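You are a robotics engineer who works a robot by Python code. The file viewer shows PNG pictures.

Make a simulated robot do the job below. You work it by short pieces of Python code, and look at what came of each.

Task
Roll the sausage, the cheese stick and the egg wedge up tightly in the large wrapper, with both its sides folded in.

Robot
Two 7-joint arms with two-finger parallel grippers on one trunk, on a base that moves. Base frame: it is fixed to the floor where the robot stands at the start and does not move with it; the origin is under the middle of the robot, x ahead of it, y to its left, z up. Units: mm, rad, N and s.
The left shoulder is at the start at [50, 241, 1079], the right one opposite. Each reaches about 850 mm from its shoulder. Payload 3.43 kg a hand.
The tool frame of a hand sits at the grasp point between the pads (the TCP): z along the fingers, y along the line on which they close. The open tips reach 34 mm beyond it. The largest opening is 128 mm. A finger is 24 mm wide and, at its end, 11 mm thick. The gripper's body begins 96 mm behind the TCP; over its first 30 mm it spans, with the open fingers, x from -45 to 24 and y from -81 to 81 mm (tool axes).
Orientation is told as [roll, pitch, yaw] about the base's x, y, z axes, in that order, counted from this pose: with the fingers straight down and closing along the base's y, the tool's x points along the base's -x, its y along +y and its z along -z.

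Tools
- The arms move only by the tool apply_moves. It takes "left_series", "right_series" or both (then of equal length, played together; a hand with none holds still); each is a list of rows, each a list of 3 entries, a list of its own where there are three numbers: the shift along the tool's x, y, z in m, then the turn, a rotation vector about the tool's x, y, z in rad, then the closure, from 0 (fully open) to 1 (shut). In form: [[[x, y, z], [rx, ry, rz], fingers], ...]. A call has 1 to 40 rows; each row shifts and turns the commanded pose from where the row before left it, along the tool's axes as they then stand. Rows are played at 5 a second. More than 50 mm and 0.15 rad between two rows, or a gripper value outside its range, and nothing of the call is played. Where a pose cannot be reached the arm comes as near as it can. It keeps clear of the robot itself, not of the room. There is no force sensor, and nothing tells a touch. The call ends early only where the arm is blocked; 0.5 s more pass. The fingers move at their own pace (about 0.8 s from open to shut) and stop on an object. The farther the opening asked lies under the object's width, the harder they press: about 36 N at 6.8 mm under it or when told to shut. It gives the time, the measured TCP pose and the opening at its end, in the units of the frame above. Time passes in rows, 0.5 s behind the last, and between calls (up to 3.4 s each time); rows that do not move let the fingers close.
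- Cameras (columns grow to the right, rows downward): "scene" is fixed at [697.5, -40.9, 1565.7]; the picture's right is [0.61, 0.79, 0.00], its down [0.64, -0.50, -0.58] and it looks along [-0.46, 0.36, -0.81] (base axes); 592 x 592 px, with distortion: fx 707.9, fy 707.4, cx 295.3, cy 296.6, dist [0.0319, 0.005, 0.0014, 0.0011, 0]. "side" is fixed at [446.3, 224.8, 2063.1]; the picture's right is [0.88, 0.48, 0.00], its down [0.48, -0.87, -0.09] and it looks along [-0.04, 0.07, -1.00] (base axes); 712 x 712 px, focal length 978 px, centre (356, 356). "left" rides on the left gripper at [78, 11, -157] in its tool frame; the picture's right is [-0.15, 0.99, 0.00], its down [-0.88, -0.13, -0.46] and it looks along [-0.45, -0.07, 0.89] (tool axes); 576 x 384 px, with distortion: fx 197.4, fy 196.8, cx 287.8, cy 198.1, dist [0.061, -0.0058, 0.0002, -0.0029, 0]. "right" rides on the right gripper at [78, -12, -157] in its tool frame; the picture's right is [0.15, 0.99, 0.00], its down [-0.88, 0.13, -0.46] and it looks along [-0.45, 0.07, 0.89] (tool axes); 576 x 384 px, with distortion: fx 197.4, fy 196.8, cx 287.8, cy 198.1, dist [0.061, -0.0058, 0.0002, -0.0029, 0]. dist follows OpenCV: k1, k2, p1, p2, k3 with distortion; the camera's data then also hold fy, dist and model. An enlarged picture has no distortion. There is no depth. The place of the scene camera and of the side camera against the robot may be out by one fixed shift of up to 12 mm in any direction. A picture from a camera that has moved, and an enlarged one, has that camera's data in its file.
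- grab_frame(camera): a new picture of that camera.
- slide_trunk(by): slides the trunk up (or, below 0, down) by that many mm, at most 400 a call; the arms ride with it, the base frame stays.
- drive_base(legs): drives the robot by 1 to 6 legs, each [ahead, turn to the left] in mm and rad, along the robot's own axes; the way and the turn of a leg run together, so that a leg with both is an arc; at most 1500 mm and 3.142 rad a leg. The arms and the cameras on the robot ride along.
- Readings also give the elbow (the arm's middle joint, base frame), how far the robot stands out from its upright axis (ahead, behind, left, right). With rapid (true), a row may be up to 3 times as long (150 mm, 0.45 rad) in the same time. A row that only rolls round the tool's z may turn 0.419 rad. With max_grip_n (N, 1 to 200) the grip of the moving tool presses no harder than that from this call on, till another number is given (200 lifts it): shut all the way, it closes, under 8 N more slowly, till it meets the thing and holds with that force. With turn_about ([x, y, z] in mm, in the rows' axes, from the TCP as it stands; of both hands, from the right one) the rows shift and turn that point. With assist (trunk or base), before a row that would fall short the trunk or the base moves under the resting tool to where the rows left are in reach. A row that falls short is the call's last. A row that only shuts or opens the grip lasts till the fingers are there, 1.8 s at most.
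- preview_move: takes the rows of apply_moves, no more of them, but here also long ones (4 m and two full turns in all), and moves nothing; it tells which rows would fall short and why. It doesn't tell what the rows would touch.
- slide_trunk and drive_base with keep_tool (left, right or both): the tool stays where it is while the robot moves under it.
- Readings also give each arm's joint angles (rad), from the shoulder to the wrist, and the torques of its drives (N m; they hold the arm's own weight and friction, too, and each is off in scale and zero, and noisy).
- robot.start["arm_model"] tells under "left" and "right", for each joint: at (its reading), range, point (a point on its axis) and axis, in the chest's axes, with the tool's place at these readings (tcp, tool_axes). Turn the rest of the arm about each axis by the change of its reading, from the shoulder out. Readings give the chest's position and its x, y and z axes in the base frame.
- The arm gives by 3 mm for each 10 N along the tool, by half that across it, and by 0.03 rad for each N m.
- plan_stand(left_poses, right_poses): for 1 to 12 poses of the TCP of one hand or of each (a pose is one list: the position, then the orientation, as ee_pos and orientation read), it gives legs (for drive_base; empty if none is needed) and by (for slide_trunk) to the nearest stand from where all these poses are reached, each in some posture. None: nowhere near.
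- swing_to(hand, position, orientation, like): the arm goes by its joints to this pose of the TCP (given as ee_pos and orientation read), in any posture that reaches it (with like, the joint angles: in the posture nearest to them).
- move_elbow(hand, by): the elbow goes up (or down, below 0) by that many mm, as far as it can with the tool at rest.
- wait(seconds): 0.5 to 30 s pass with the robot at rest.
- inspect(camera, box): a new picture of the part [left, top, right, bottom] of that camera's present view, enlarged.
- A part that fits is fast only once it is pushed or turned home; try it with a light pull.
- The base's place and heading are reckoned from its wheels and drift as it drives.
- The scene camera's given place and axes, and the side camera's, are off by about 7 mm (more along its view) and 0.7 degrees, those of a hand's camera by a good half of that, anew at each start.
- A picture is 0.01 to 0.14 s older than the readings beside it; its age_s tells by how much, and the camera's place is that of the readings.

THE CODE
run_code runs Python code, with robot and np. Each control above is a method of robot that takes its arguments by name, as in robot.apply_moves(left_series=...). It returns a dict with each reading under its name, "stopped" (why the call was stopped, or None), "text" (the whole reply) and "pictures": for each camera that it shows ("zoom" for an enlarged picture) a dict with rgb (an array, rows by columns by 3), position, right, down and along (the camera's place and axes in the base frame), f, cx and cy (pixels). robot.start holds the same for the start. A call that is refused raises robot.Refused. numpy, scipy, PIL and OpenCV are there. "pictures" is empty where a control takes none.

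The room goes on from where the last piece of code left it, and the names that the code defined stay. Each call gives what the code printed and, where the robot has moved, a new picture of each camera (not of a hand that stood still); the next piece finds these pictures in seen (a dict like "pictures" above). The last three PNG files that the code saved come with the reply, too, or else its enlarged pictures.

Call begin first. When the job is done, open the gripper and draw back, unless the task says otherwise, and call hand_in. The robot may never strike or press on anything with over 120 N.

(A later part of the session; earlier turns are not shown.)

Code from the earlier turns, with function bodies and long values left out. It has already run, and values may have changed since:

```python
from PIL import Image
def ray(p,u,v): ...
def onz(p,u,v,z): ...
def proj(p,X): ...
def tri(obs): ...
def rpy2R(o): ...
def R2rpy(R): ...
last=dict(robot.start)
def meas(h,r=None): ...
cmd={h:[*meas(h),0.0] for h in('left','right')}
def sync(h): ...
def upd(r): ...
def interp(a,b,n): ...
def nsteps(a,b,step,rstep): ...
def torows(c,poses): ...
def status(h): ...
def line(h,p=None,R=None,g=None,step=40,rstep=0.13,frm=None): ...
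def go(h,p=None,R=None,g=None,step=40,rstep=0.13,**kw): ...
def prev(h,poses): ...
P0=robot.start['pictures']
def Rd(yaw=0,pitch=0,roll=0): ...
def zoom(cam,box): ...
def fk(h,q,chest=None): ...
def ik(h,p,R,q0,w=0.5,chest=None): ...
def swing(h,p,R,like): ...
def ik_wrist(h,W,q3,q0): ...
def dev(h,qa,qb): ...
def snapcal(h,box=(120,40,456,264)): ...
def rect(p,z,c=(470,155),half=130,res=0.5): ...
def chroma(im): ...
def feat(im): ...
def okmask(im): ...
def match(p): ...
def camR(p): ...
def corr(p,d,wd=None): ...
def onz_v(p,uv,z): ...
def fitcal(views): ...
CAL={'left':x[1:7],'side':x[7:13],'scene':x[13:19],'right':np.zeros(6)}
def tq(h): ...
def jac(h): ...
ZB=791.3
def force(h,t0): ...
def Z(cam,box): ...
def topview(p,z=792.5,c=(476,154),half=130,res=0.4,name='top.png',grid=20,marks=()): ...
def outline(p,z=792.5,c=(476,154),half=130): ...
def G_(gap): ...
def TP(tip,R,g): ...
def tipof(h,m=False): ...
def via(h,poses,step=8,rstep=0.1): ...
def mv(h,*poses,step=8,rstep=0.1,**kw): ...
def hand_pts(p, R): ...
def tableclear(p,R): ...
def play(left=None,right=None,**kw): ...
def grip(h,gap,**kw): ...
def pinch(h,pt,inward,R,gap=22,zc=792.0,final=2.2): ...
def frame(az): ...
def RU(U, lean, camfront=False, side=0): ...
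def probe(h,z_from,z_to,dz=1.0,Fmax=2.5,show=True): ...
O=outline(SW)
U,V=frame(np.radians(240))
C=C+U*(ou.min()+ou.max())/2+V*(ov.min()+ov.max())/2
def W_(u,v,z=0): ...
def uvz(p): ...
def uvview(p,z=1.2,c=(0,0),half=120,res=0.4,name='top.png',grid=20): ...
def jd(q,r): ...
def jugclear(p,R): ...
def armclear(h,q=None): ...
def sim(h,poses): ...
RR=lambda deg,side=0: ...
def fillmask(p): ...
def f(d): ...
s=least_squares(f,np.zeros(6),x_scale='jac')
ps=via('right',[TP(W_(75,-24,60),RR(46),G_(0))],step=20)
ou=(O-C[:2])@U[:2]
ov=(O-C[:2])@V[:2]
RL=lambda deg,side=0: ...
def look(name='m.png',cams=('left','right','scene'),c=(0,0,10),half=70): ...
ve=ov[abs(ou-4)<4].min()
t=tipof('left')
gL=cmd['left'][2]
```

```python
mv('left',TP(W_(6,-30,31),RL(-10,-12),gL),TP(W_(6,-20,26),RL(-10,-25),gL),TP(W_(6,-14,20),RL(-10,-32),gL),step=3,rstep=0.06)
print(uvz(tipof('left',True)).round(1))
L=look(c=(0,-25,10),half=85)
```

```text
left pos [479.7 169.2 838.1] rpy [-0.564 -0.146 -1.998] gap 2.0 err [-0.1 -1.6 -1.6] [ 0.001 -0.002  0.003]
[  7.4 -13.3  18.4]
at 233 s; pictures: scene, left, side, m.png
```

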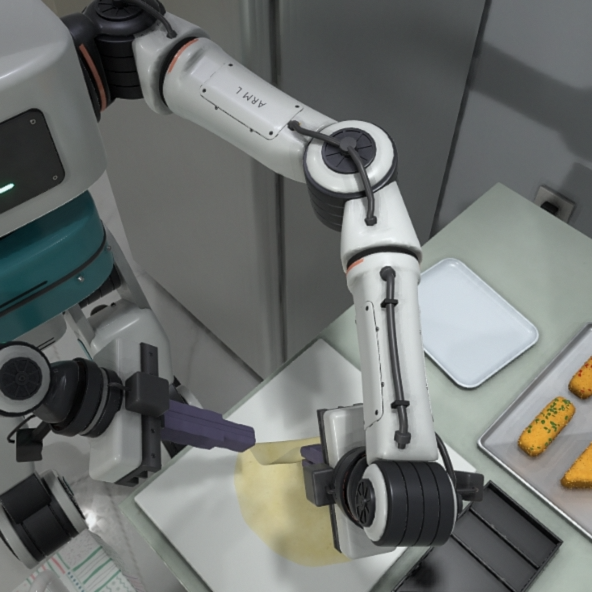

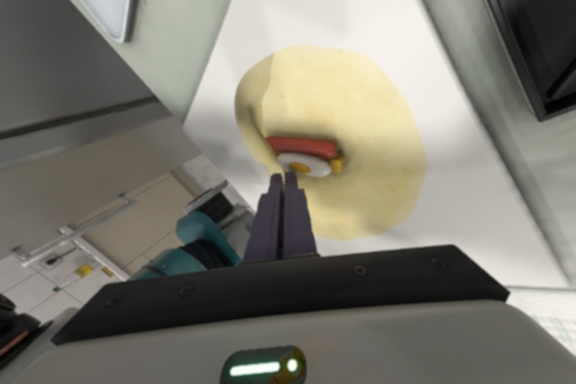

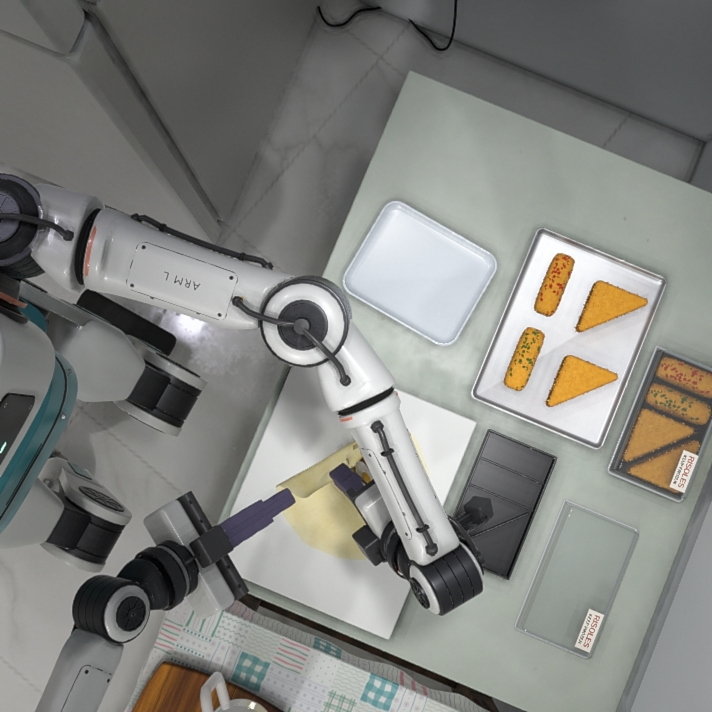

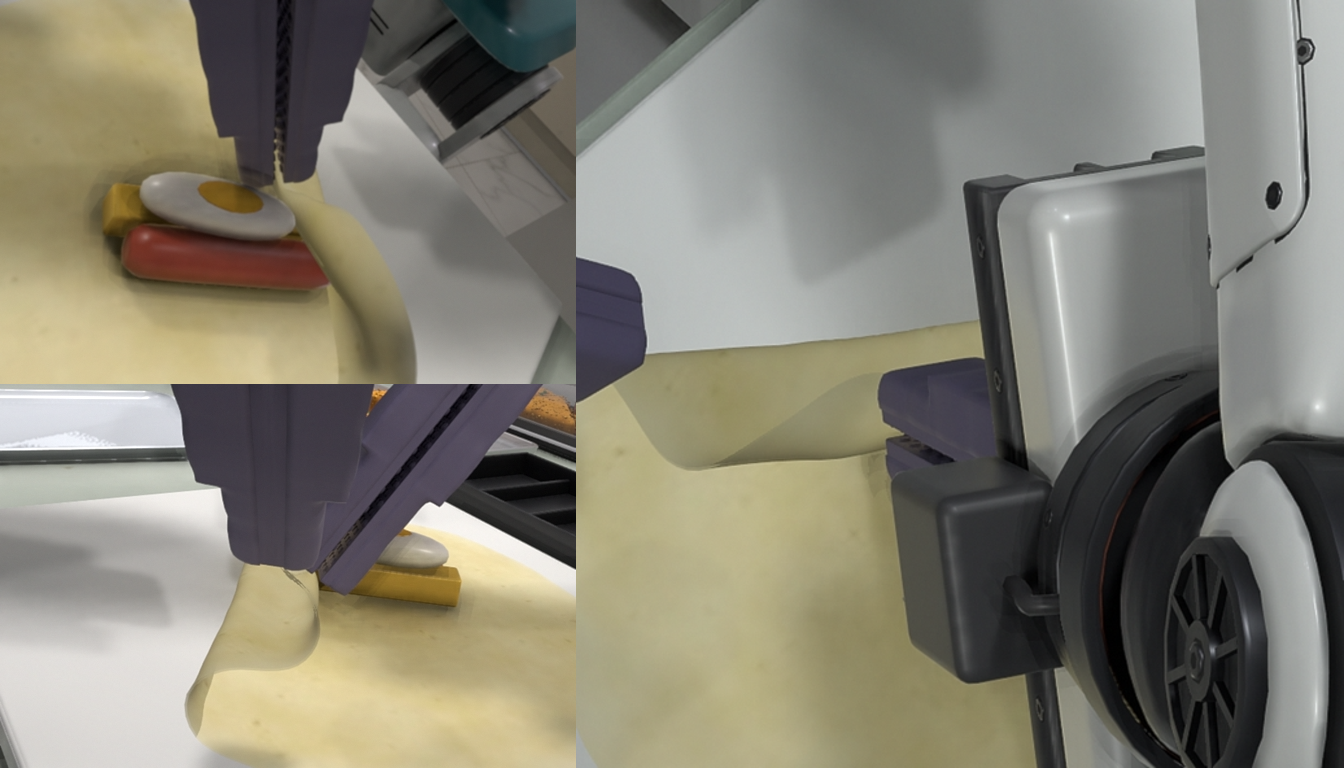

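```python
a=uvview(Z('side',[250,380,450,580]),z=10,half=115,res=0.36,name=None)
b=uvview(Z('left',[170,20,440,200]),z=8,half=115,res=0.36,name=None)
M=Image.new('RGB',(1280,640));M.paste(a,(0,0));M.paste(b,(640,0));M.save('m.png')
```

```text
at 233 s; pictures: m.png
```

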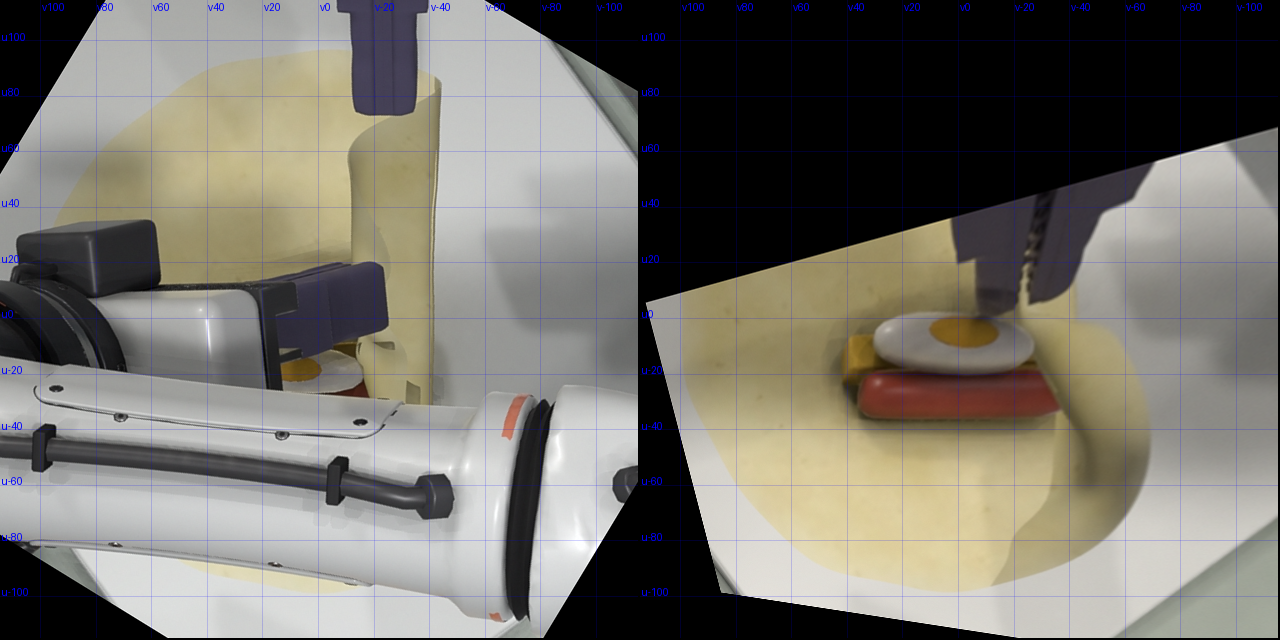

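```python
ps=via('right',[TP(W_(35,-22,45),RR(46),G_(0)),TP(W_(35,-22,30),RR(46),G_(0))],step=8);print(sim('right',ps));play(right=ps);print(armclear('right'))
print(probe('right',ZB+22,ZB+8,dz=2,Fmax=3))
print(uvz(tipof('right',True)).round(1))
L=look(c=(10,-25,10),half=85)
```

```text
(65, array([ 1.68,  0.24, -1.94,  1.94, -2.35,  0.67, -2.03]), 0.0, array([ 355., -297., 1113.]))
right pos [426.9 132.4 844. ] rpy [ 0.005 -0.805  1.041] gap 0.1 err [-0.9  0.2 -0.9] [ 0.004  0.002 -0.003]
65.79985184227434
811.3 [438.2 153.8 809.1] [ 0.1  1.8 -0.8]
809.3 [439.2 153.8 810.6] [ 0.6  2.3 -1.5]
807.3 [439.7 153.1 806.2] [ 0.9  2.8 -1.7]
805.3 [440.  154.2 805.2] [ 0.2  1.4 -1.1]
803.3 [439.5 153.5 803.1] [ 0.3  1.9 -2.3]
801.3 [439.5 153.7 802.8] [-1.  -1.  -2.6]
799.3 [439.4 154.1 802.8] [-0.1  0.6 -6.7]
802.7817375975402
[ 34.7 -23.   11.5]
at 239 s; pictures: scene, right, side, m.png
```

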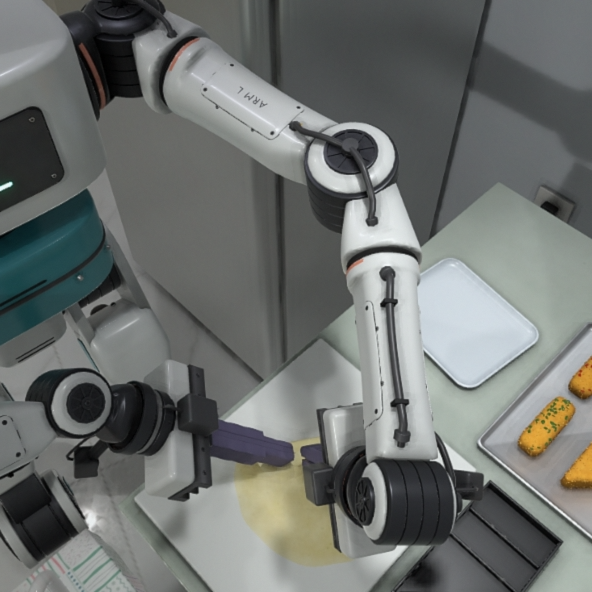

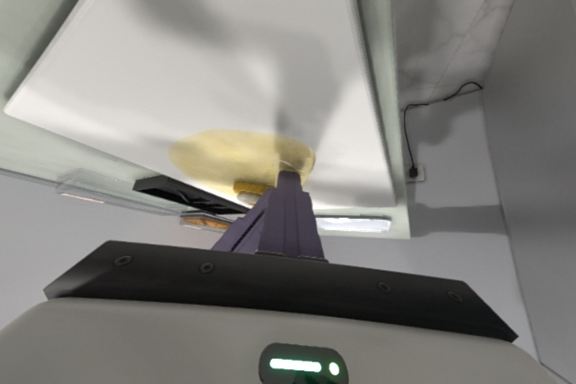

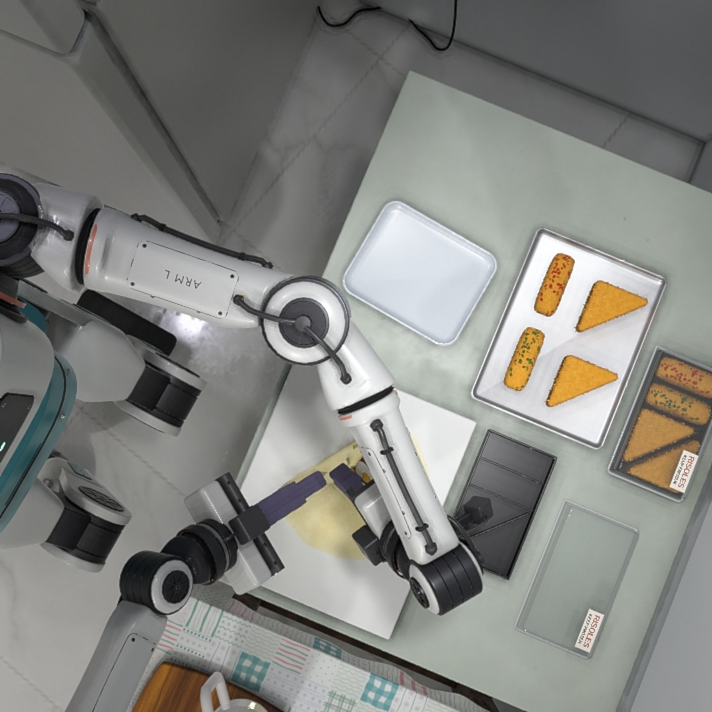

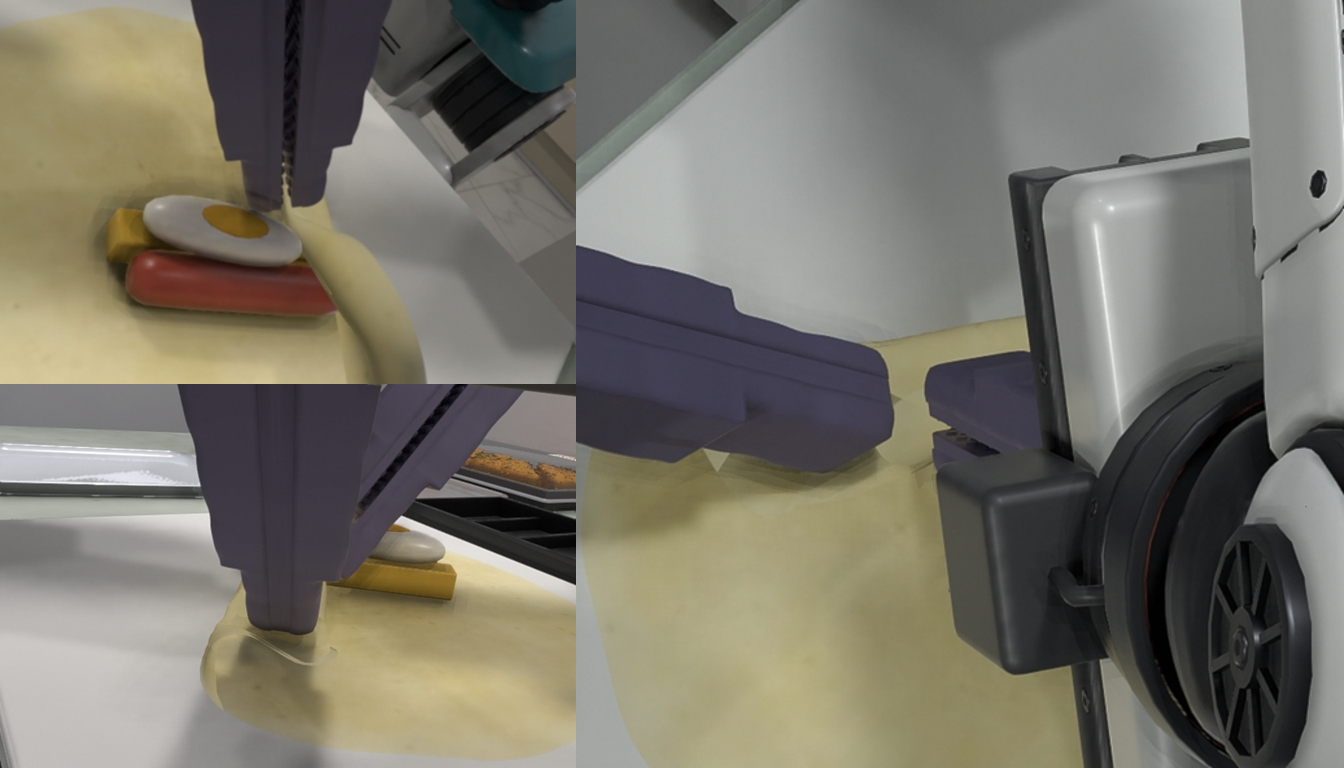

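```python
R=cmd['left'][1];t=tipof('left')
grip('left',12)
mv('left',TP(t-R[:,2]*25+[0,0,8],R,G_(12)),step=5)
mv('left',TP(W_(-40,30,70),RL(-30),G_(27)),step=15)
L=look(c=(0,-15,10),half=90)
```

```text
left gap 12.2
left pos [491.1 168.5 866.2] rpy [-0.561 -0.144 -1.998] gap 12.2 err [-2.2  0.5 -2.4] [ 0.002 -0.006  0.004]
left pos [530.8 205.1 890.5] rpy [ 0.004 -0.52  -2.093] gap 29.9 err [-0.3 -2.  -0.2] [ 0.001 -0.005  0.003]
at 244 s; pictures: scene, left, side, m.png
```

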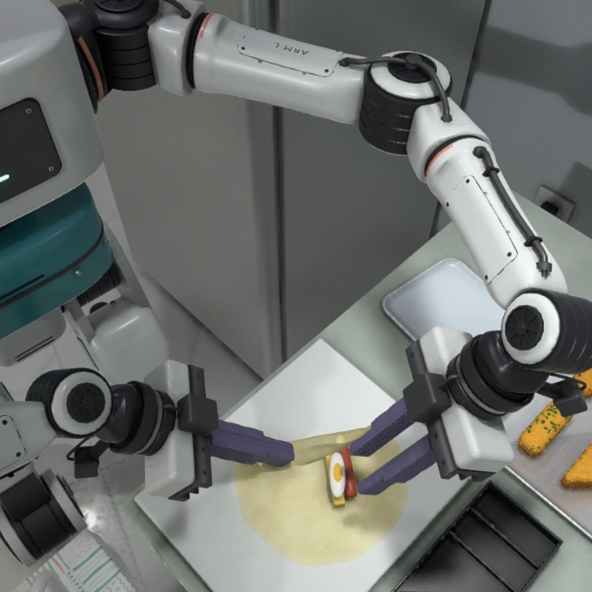

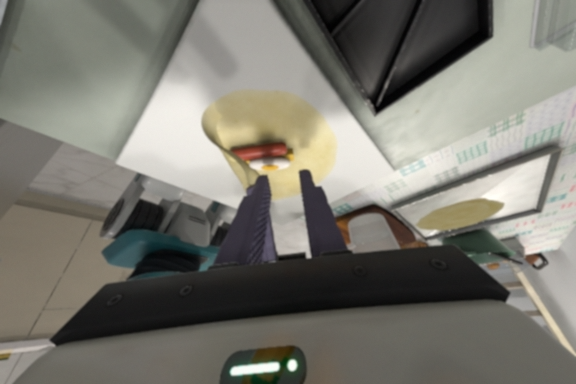

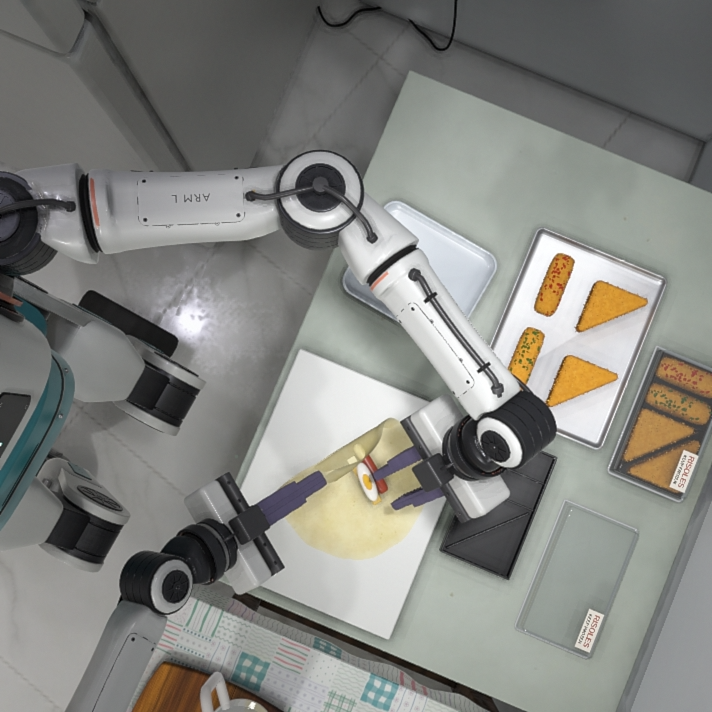

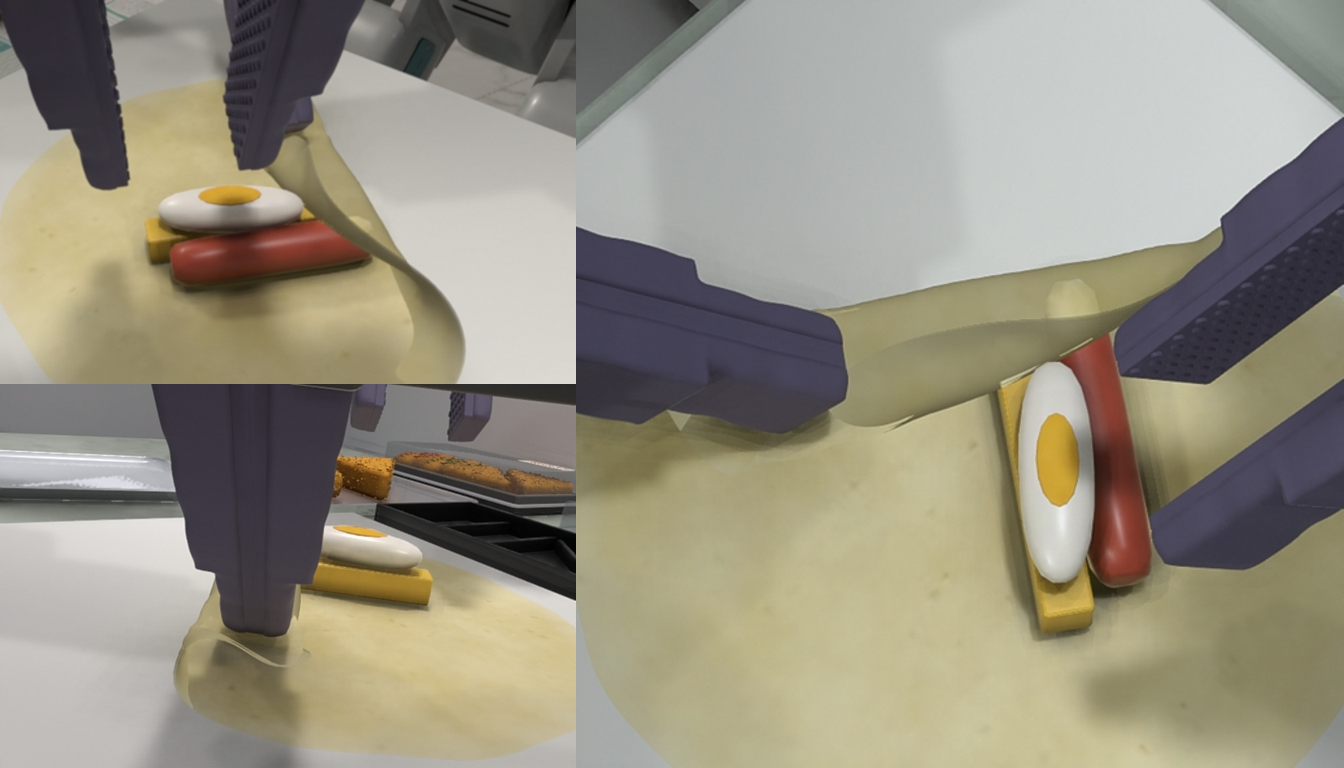

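```python
mv('left',TP(W_(-45,-20,55),RL(-45),G_(128)),step=15)
L=look(c=(-10,-20,15),half=75,cams=('left','scene'))
a=uvview(Z('side',[250,380,450,580]),z=15,c=(0,-10),half=100,res=0.28)
```

```text
left pos [493.9 241.6 869.6] rpy [ 0.002 -0.779 -2.096] gap 128.0 err [ 0.1 -0.9 -0.7] [ 0.005 -0.004 -0.   ]
at 245 s; pictures: scene, left, side, m.png, top.png
```

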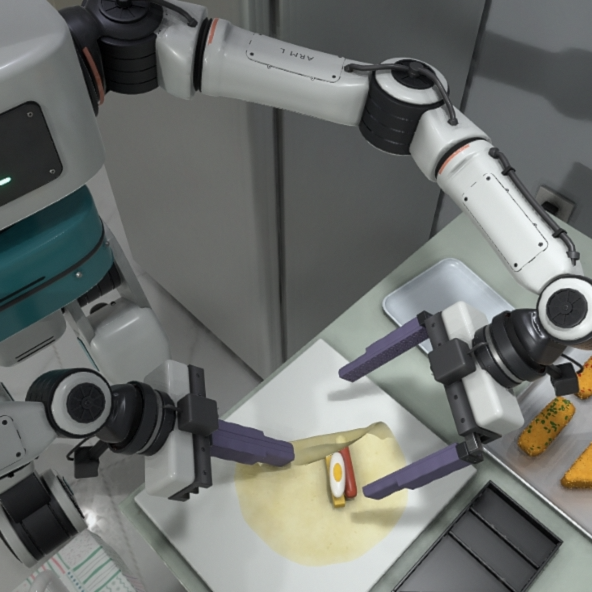

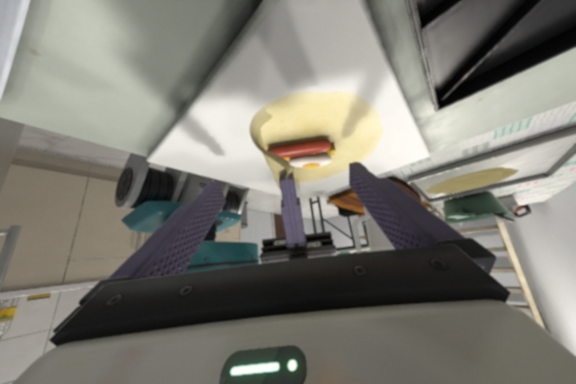

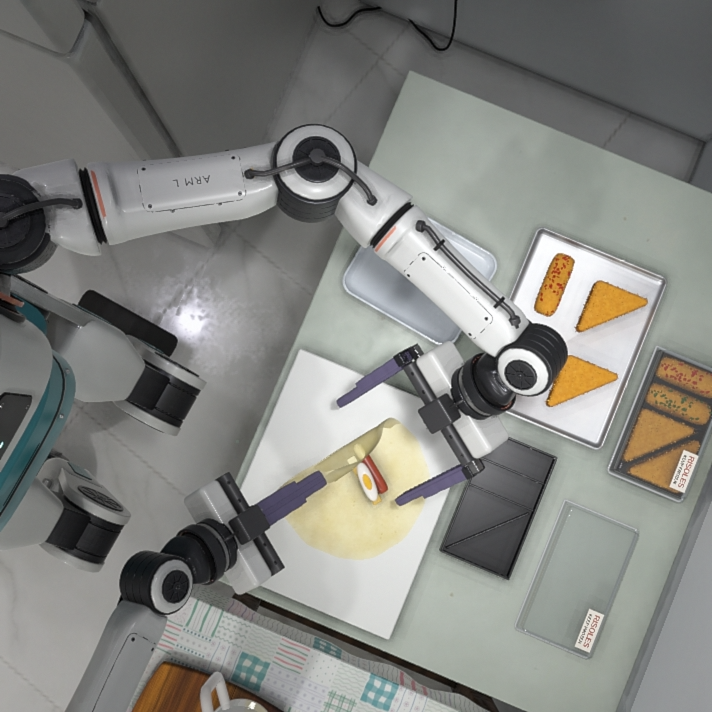

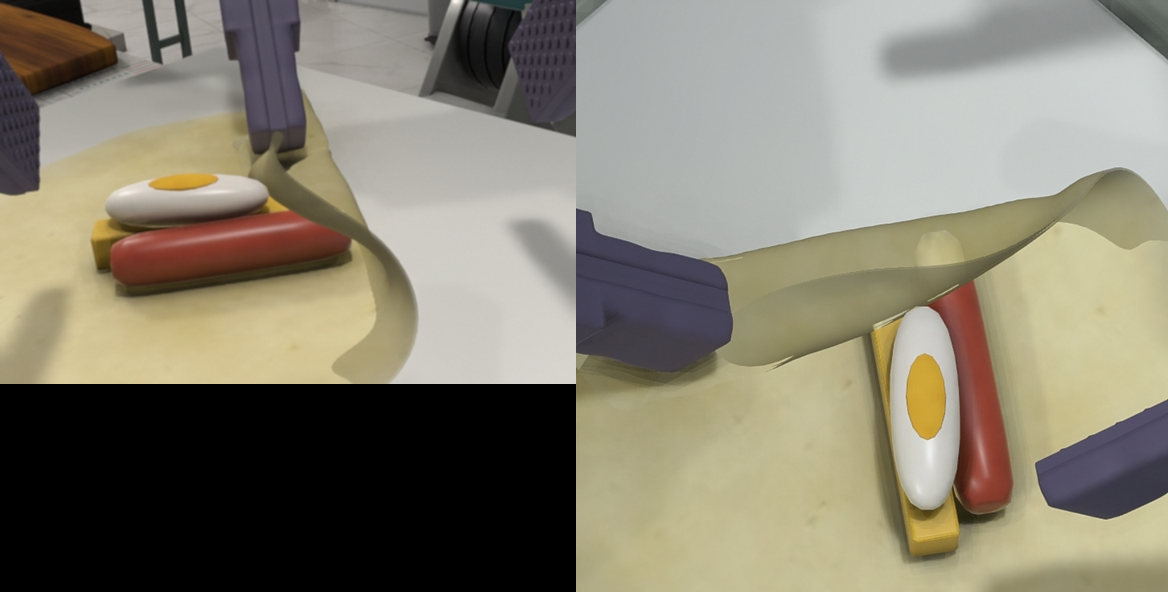

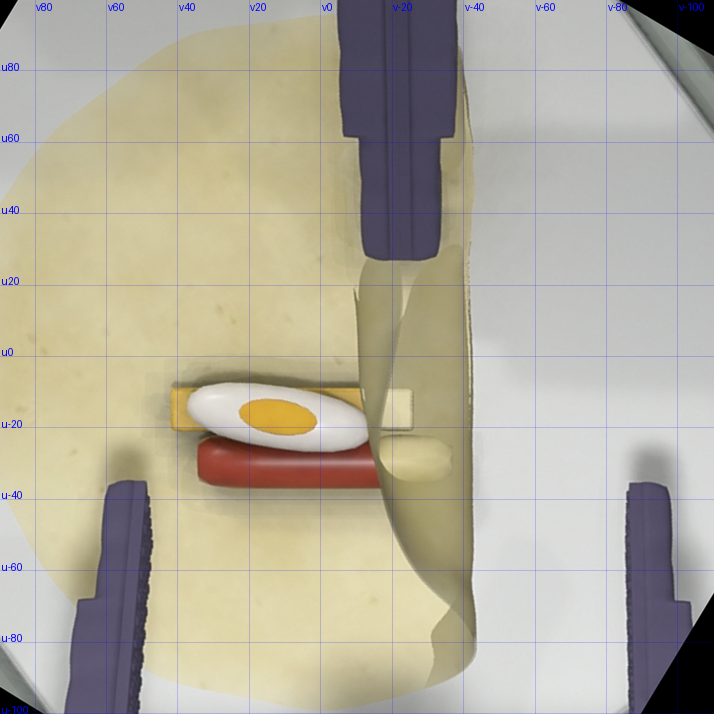

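```python
mv('right',TP(W_(35,-22,21),RR(46),G_(0)),step=3)
L=look(name='a.png',c=(20,-20,10),half=65)
```

```text
right pos [427.3 133.  835.4] rpy [ 0.004 -0.807  1.041] gap 0.1 err [-0.5  0.8 -0.5] [ 0.005  0.    -0.003]
at 247 s; pictures: scene, right, side, a.png
```

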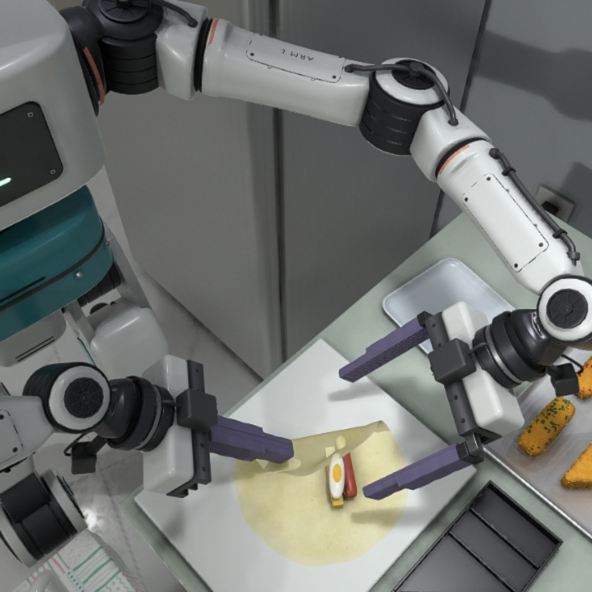

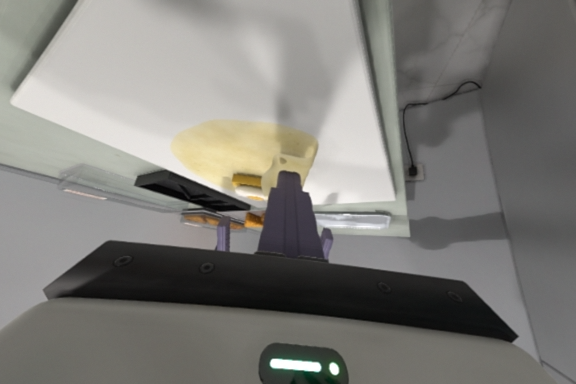

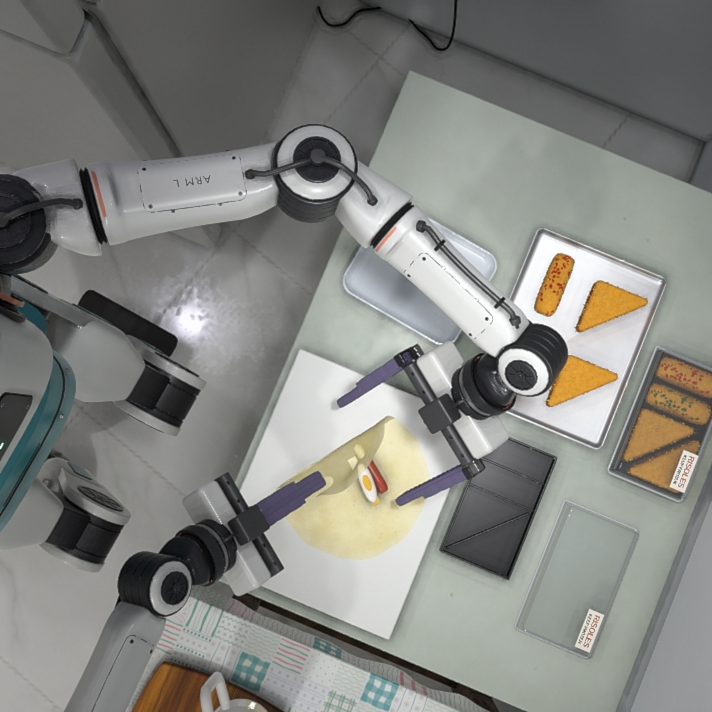

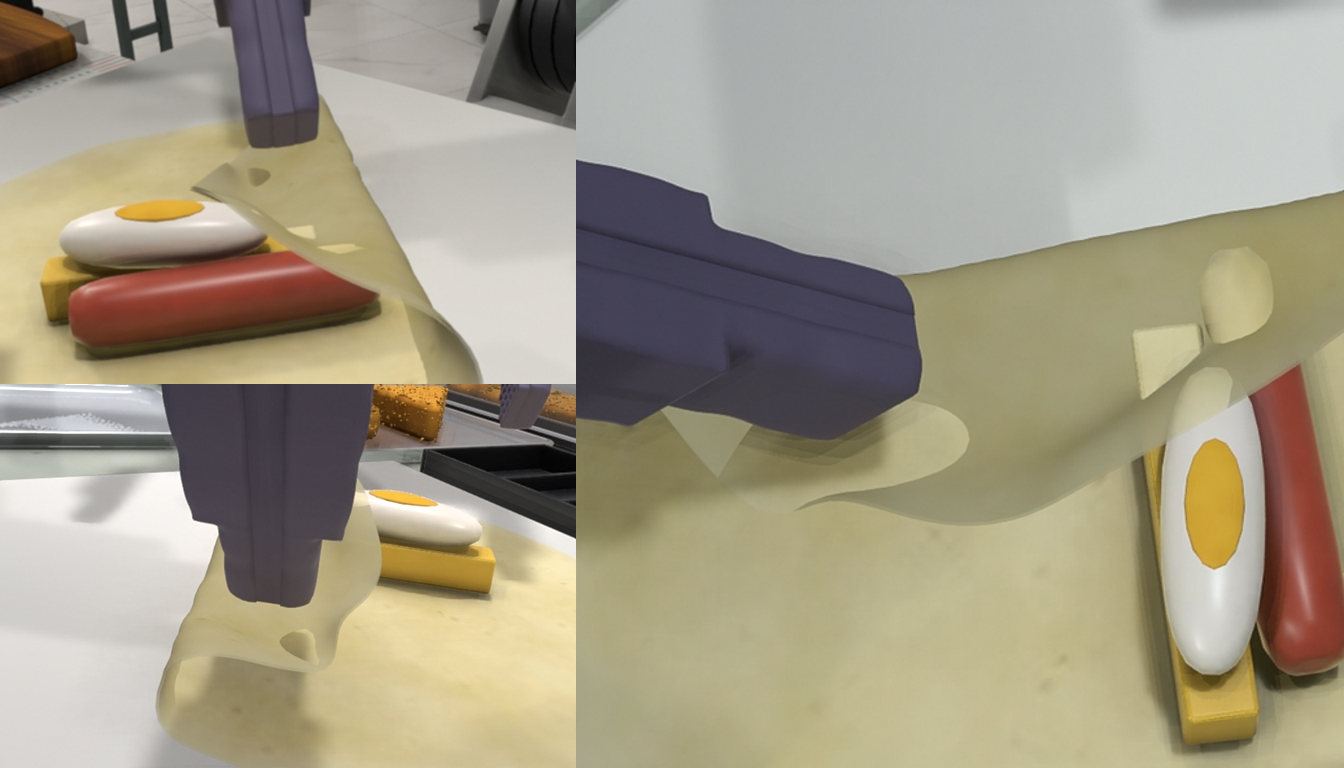

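```python
mv('right',TP(W_(50,-22,55),RR(46),G_(0)),step=4)
upd(robot.wait(seconds=2))
L=look(name='a.png',c=(15,-15,10),half=85)
a=uvview(Z('side',[250,380,450,580]),z=12,c=(0,-10),half=105,res=0.3)
```

```text
right pos [419.7 119.6 868.4] rpy [ 0.006 -0.806  1.038] gap 0.1 err [-0.6  0.4 -1.5] [ 0.005  0.002 -0.005]
at 251 s; pictures: scene, right, side, a.png, top.png
```

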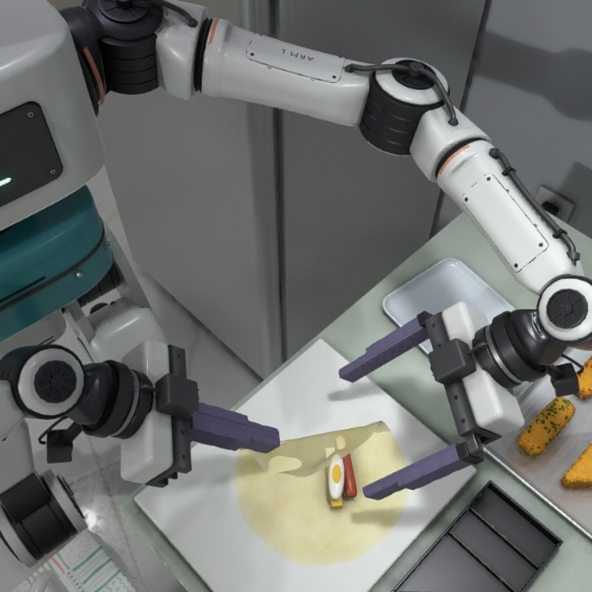

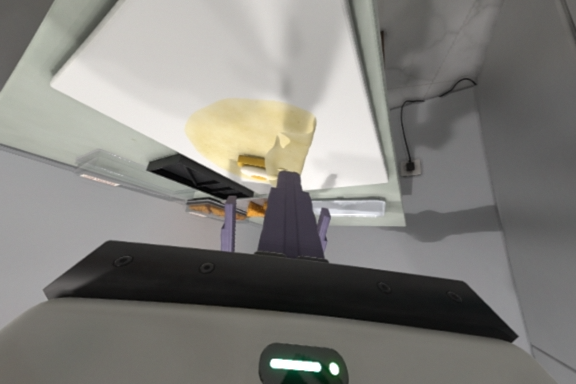

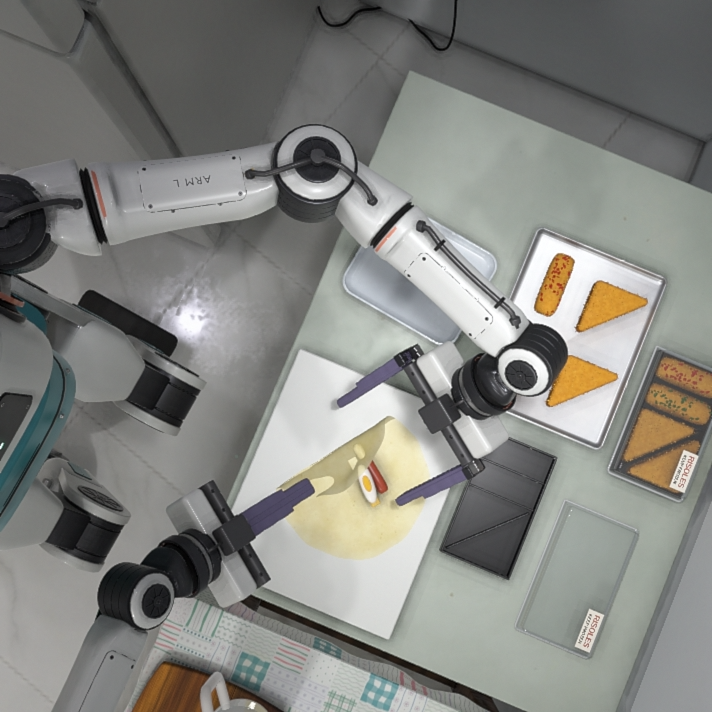

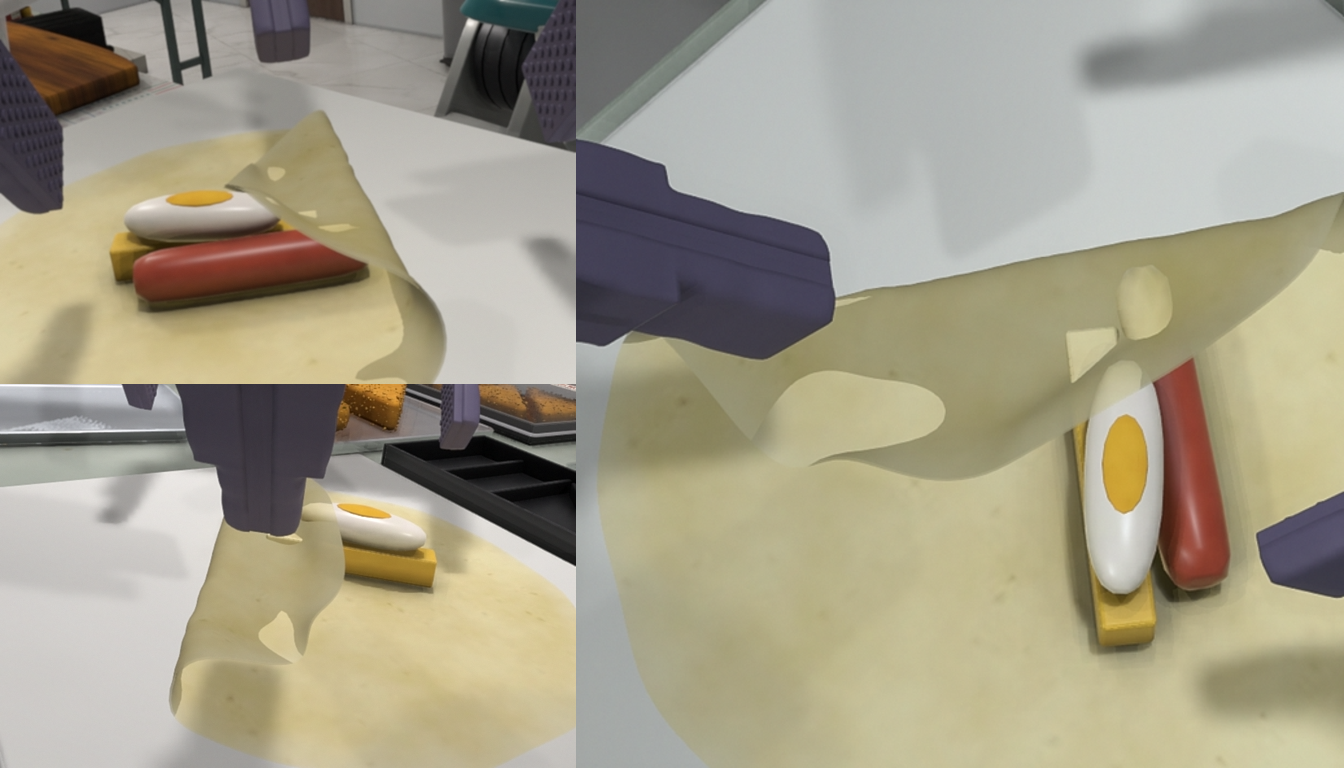

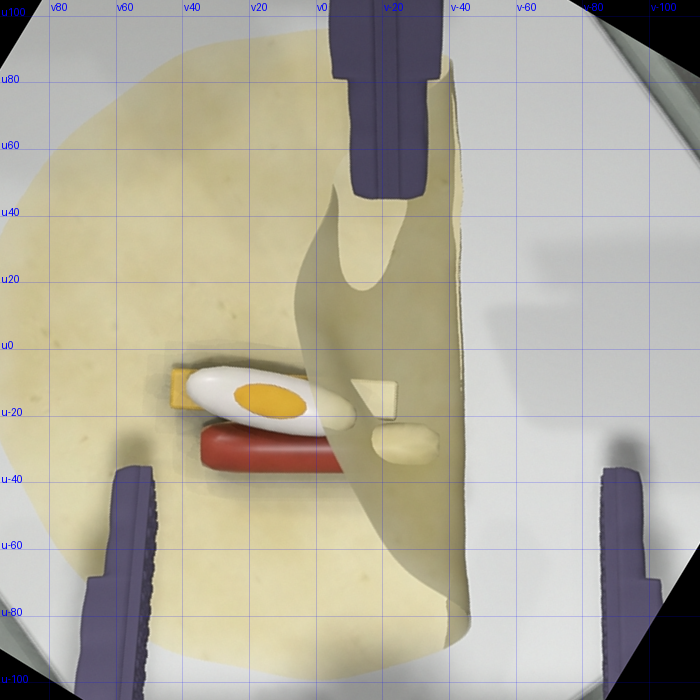

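```python
gp=110;g=G_(gp);Rv=RL(-5)
mv('left',TP(W_(-17,50-gp/2,50),Rv,g),step=15);grip('left',gp)
mv('left',TP(W_(-17,50-gp/2,6.5),Rv,g),step=6);print(uvz(tipof('left',True)).round(1))
mv('left',TP(W_(-17,35.5-gp/2,6.5),Rv,g),step=1.5);print(uvz(tipof('left',True)).round(1),last['left_finger_gap'])
L=look(name='a.png',c=(-15,5,10),half=65)
```

```text
left pos [481.4 191.6 874.5] rpy [ 0.004 -0.084 -2.093] gap 109.9 err [-0.9 -0.9 -0.7] [ 0.001 -0.005  0.002]
left gap 109.9
left pos [479.6 192.3 829.6] rpy [ 0.003 -0.09  -2.091] gap 109.9 err [-2.7 -0.2 -2.1] [-0.004 -0.001  0.004]
[-15.4  -7.1   4.4]
left pos [468.  199.1 831.9] rpy [ 0.004 -0.089 -2.091] gap 109.9 err [-1.7 -0.7  0.2] [-0.003 -0.003  0.004]
[-15.5 -20.5   6.7] 109.9
at 257 s; pictures: scene, left, side, a.png
```

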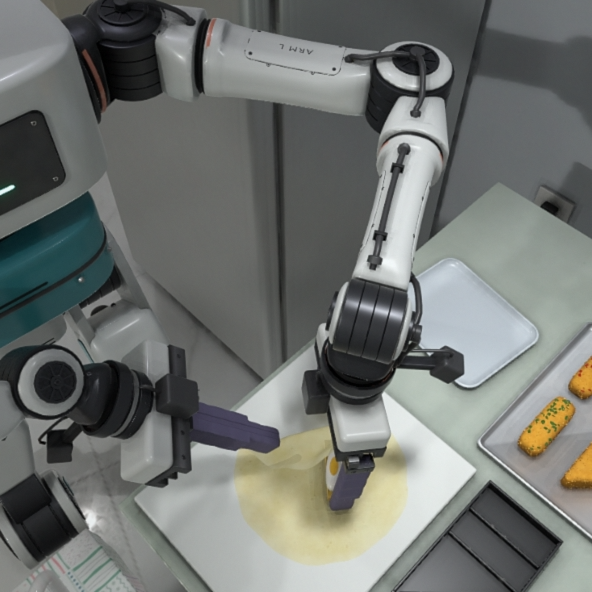

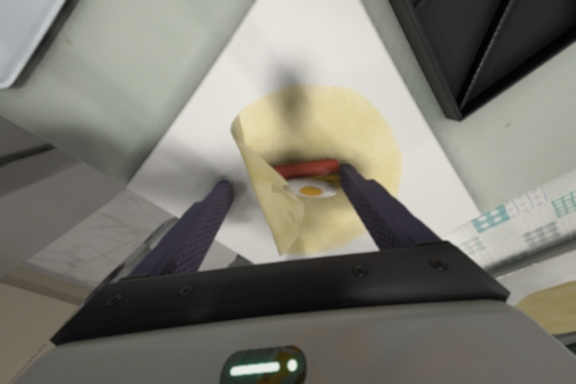

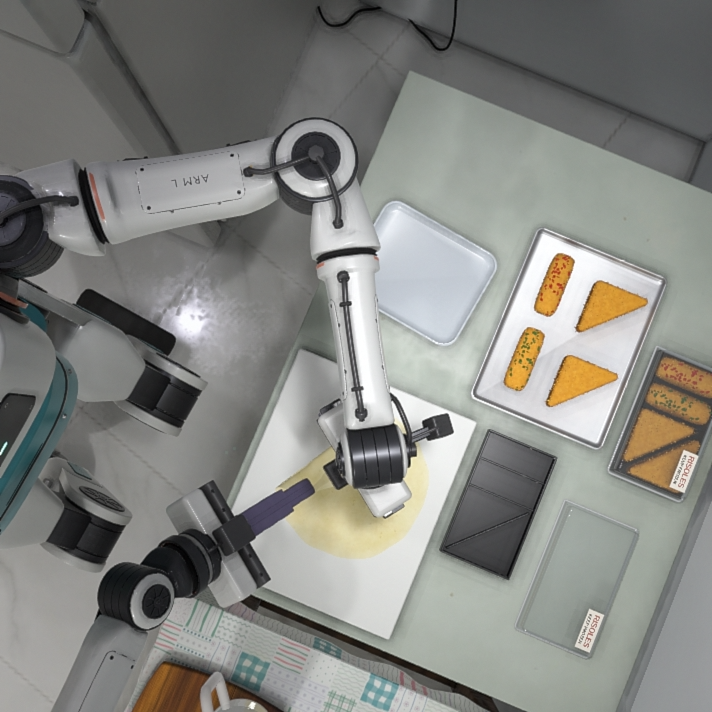

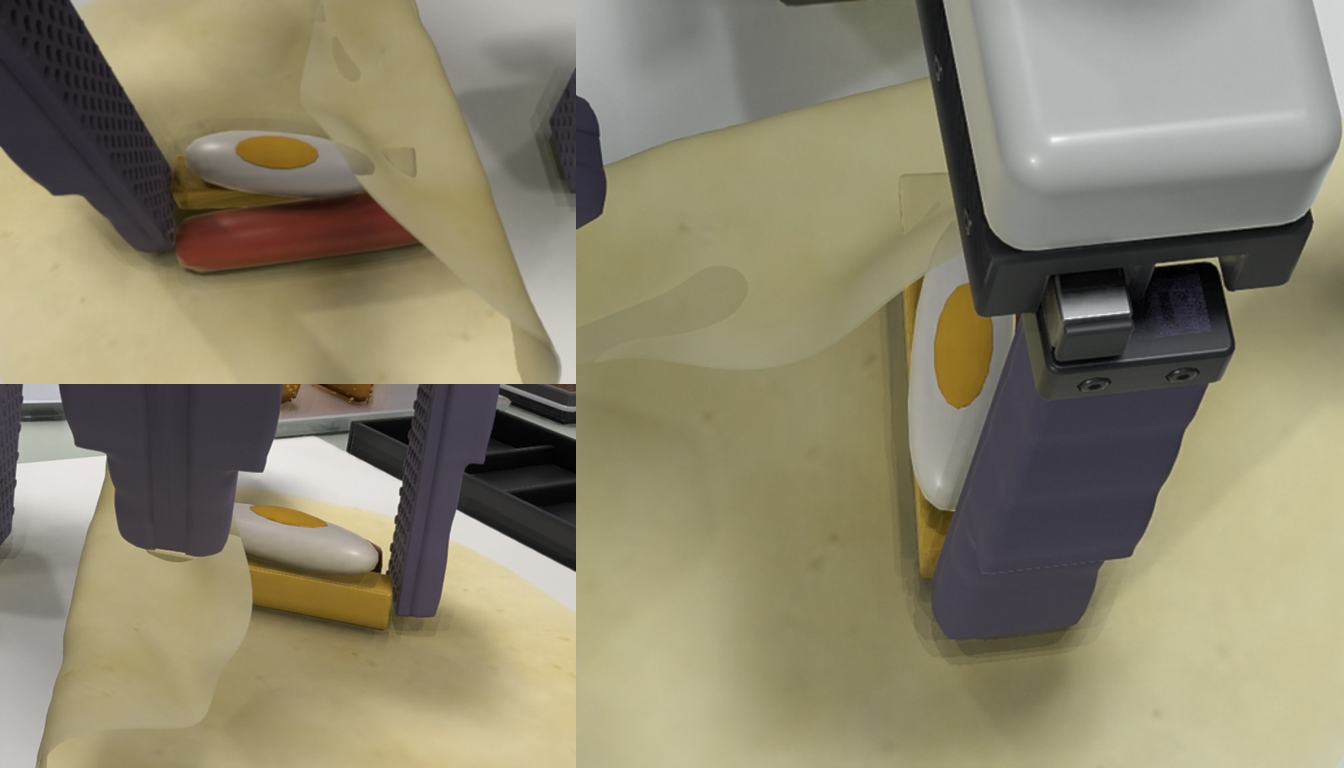

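```python
mv('left',TP(W_(-17,39-gp/2,8),Rv,g),TP(W_(-17,39-gp/2,45),Rv,g),step=6,quiet=True)
mv('left',TP(W_(-45,-5,55),RL(-45),G_(128)),step=15)
def top(z=12,c=(0,0),half=105,name='top.png',grid=20):
    P=W_(c[0],c[1],z);uv=proj(corr(P0['side'],CAL['side']),P)[0];hw=max(half*0.77*1.3,60)
    return uvview(Z('side',[uv[0]-hw,uv[1]-hw,uv[0]+hw,uv[1]+hw]),z=z,c=c,half=half,res=half/350,name=name,grid=grid)
top(z=15,c=(-15,0),half=70,grid=10)
L=look(name='a.png',c=(-15,5,10),half=65)
```

```text
left pos [504.  233.6 869.2] rpy [ 0.004 -0.788 -2.1  ] gap 128.0 err [-2.8 -1.4 -1.1] [-0.004 -0.001 -0.003]
at 261 s; pictures: scene, left, side, top.png, a.png
```

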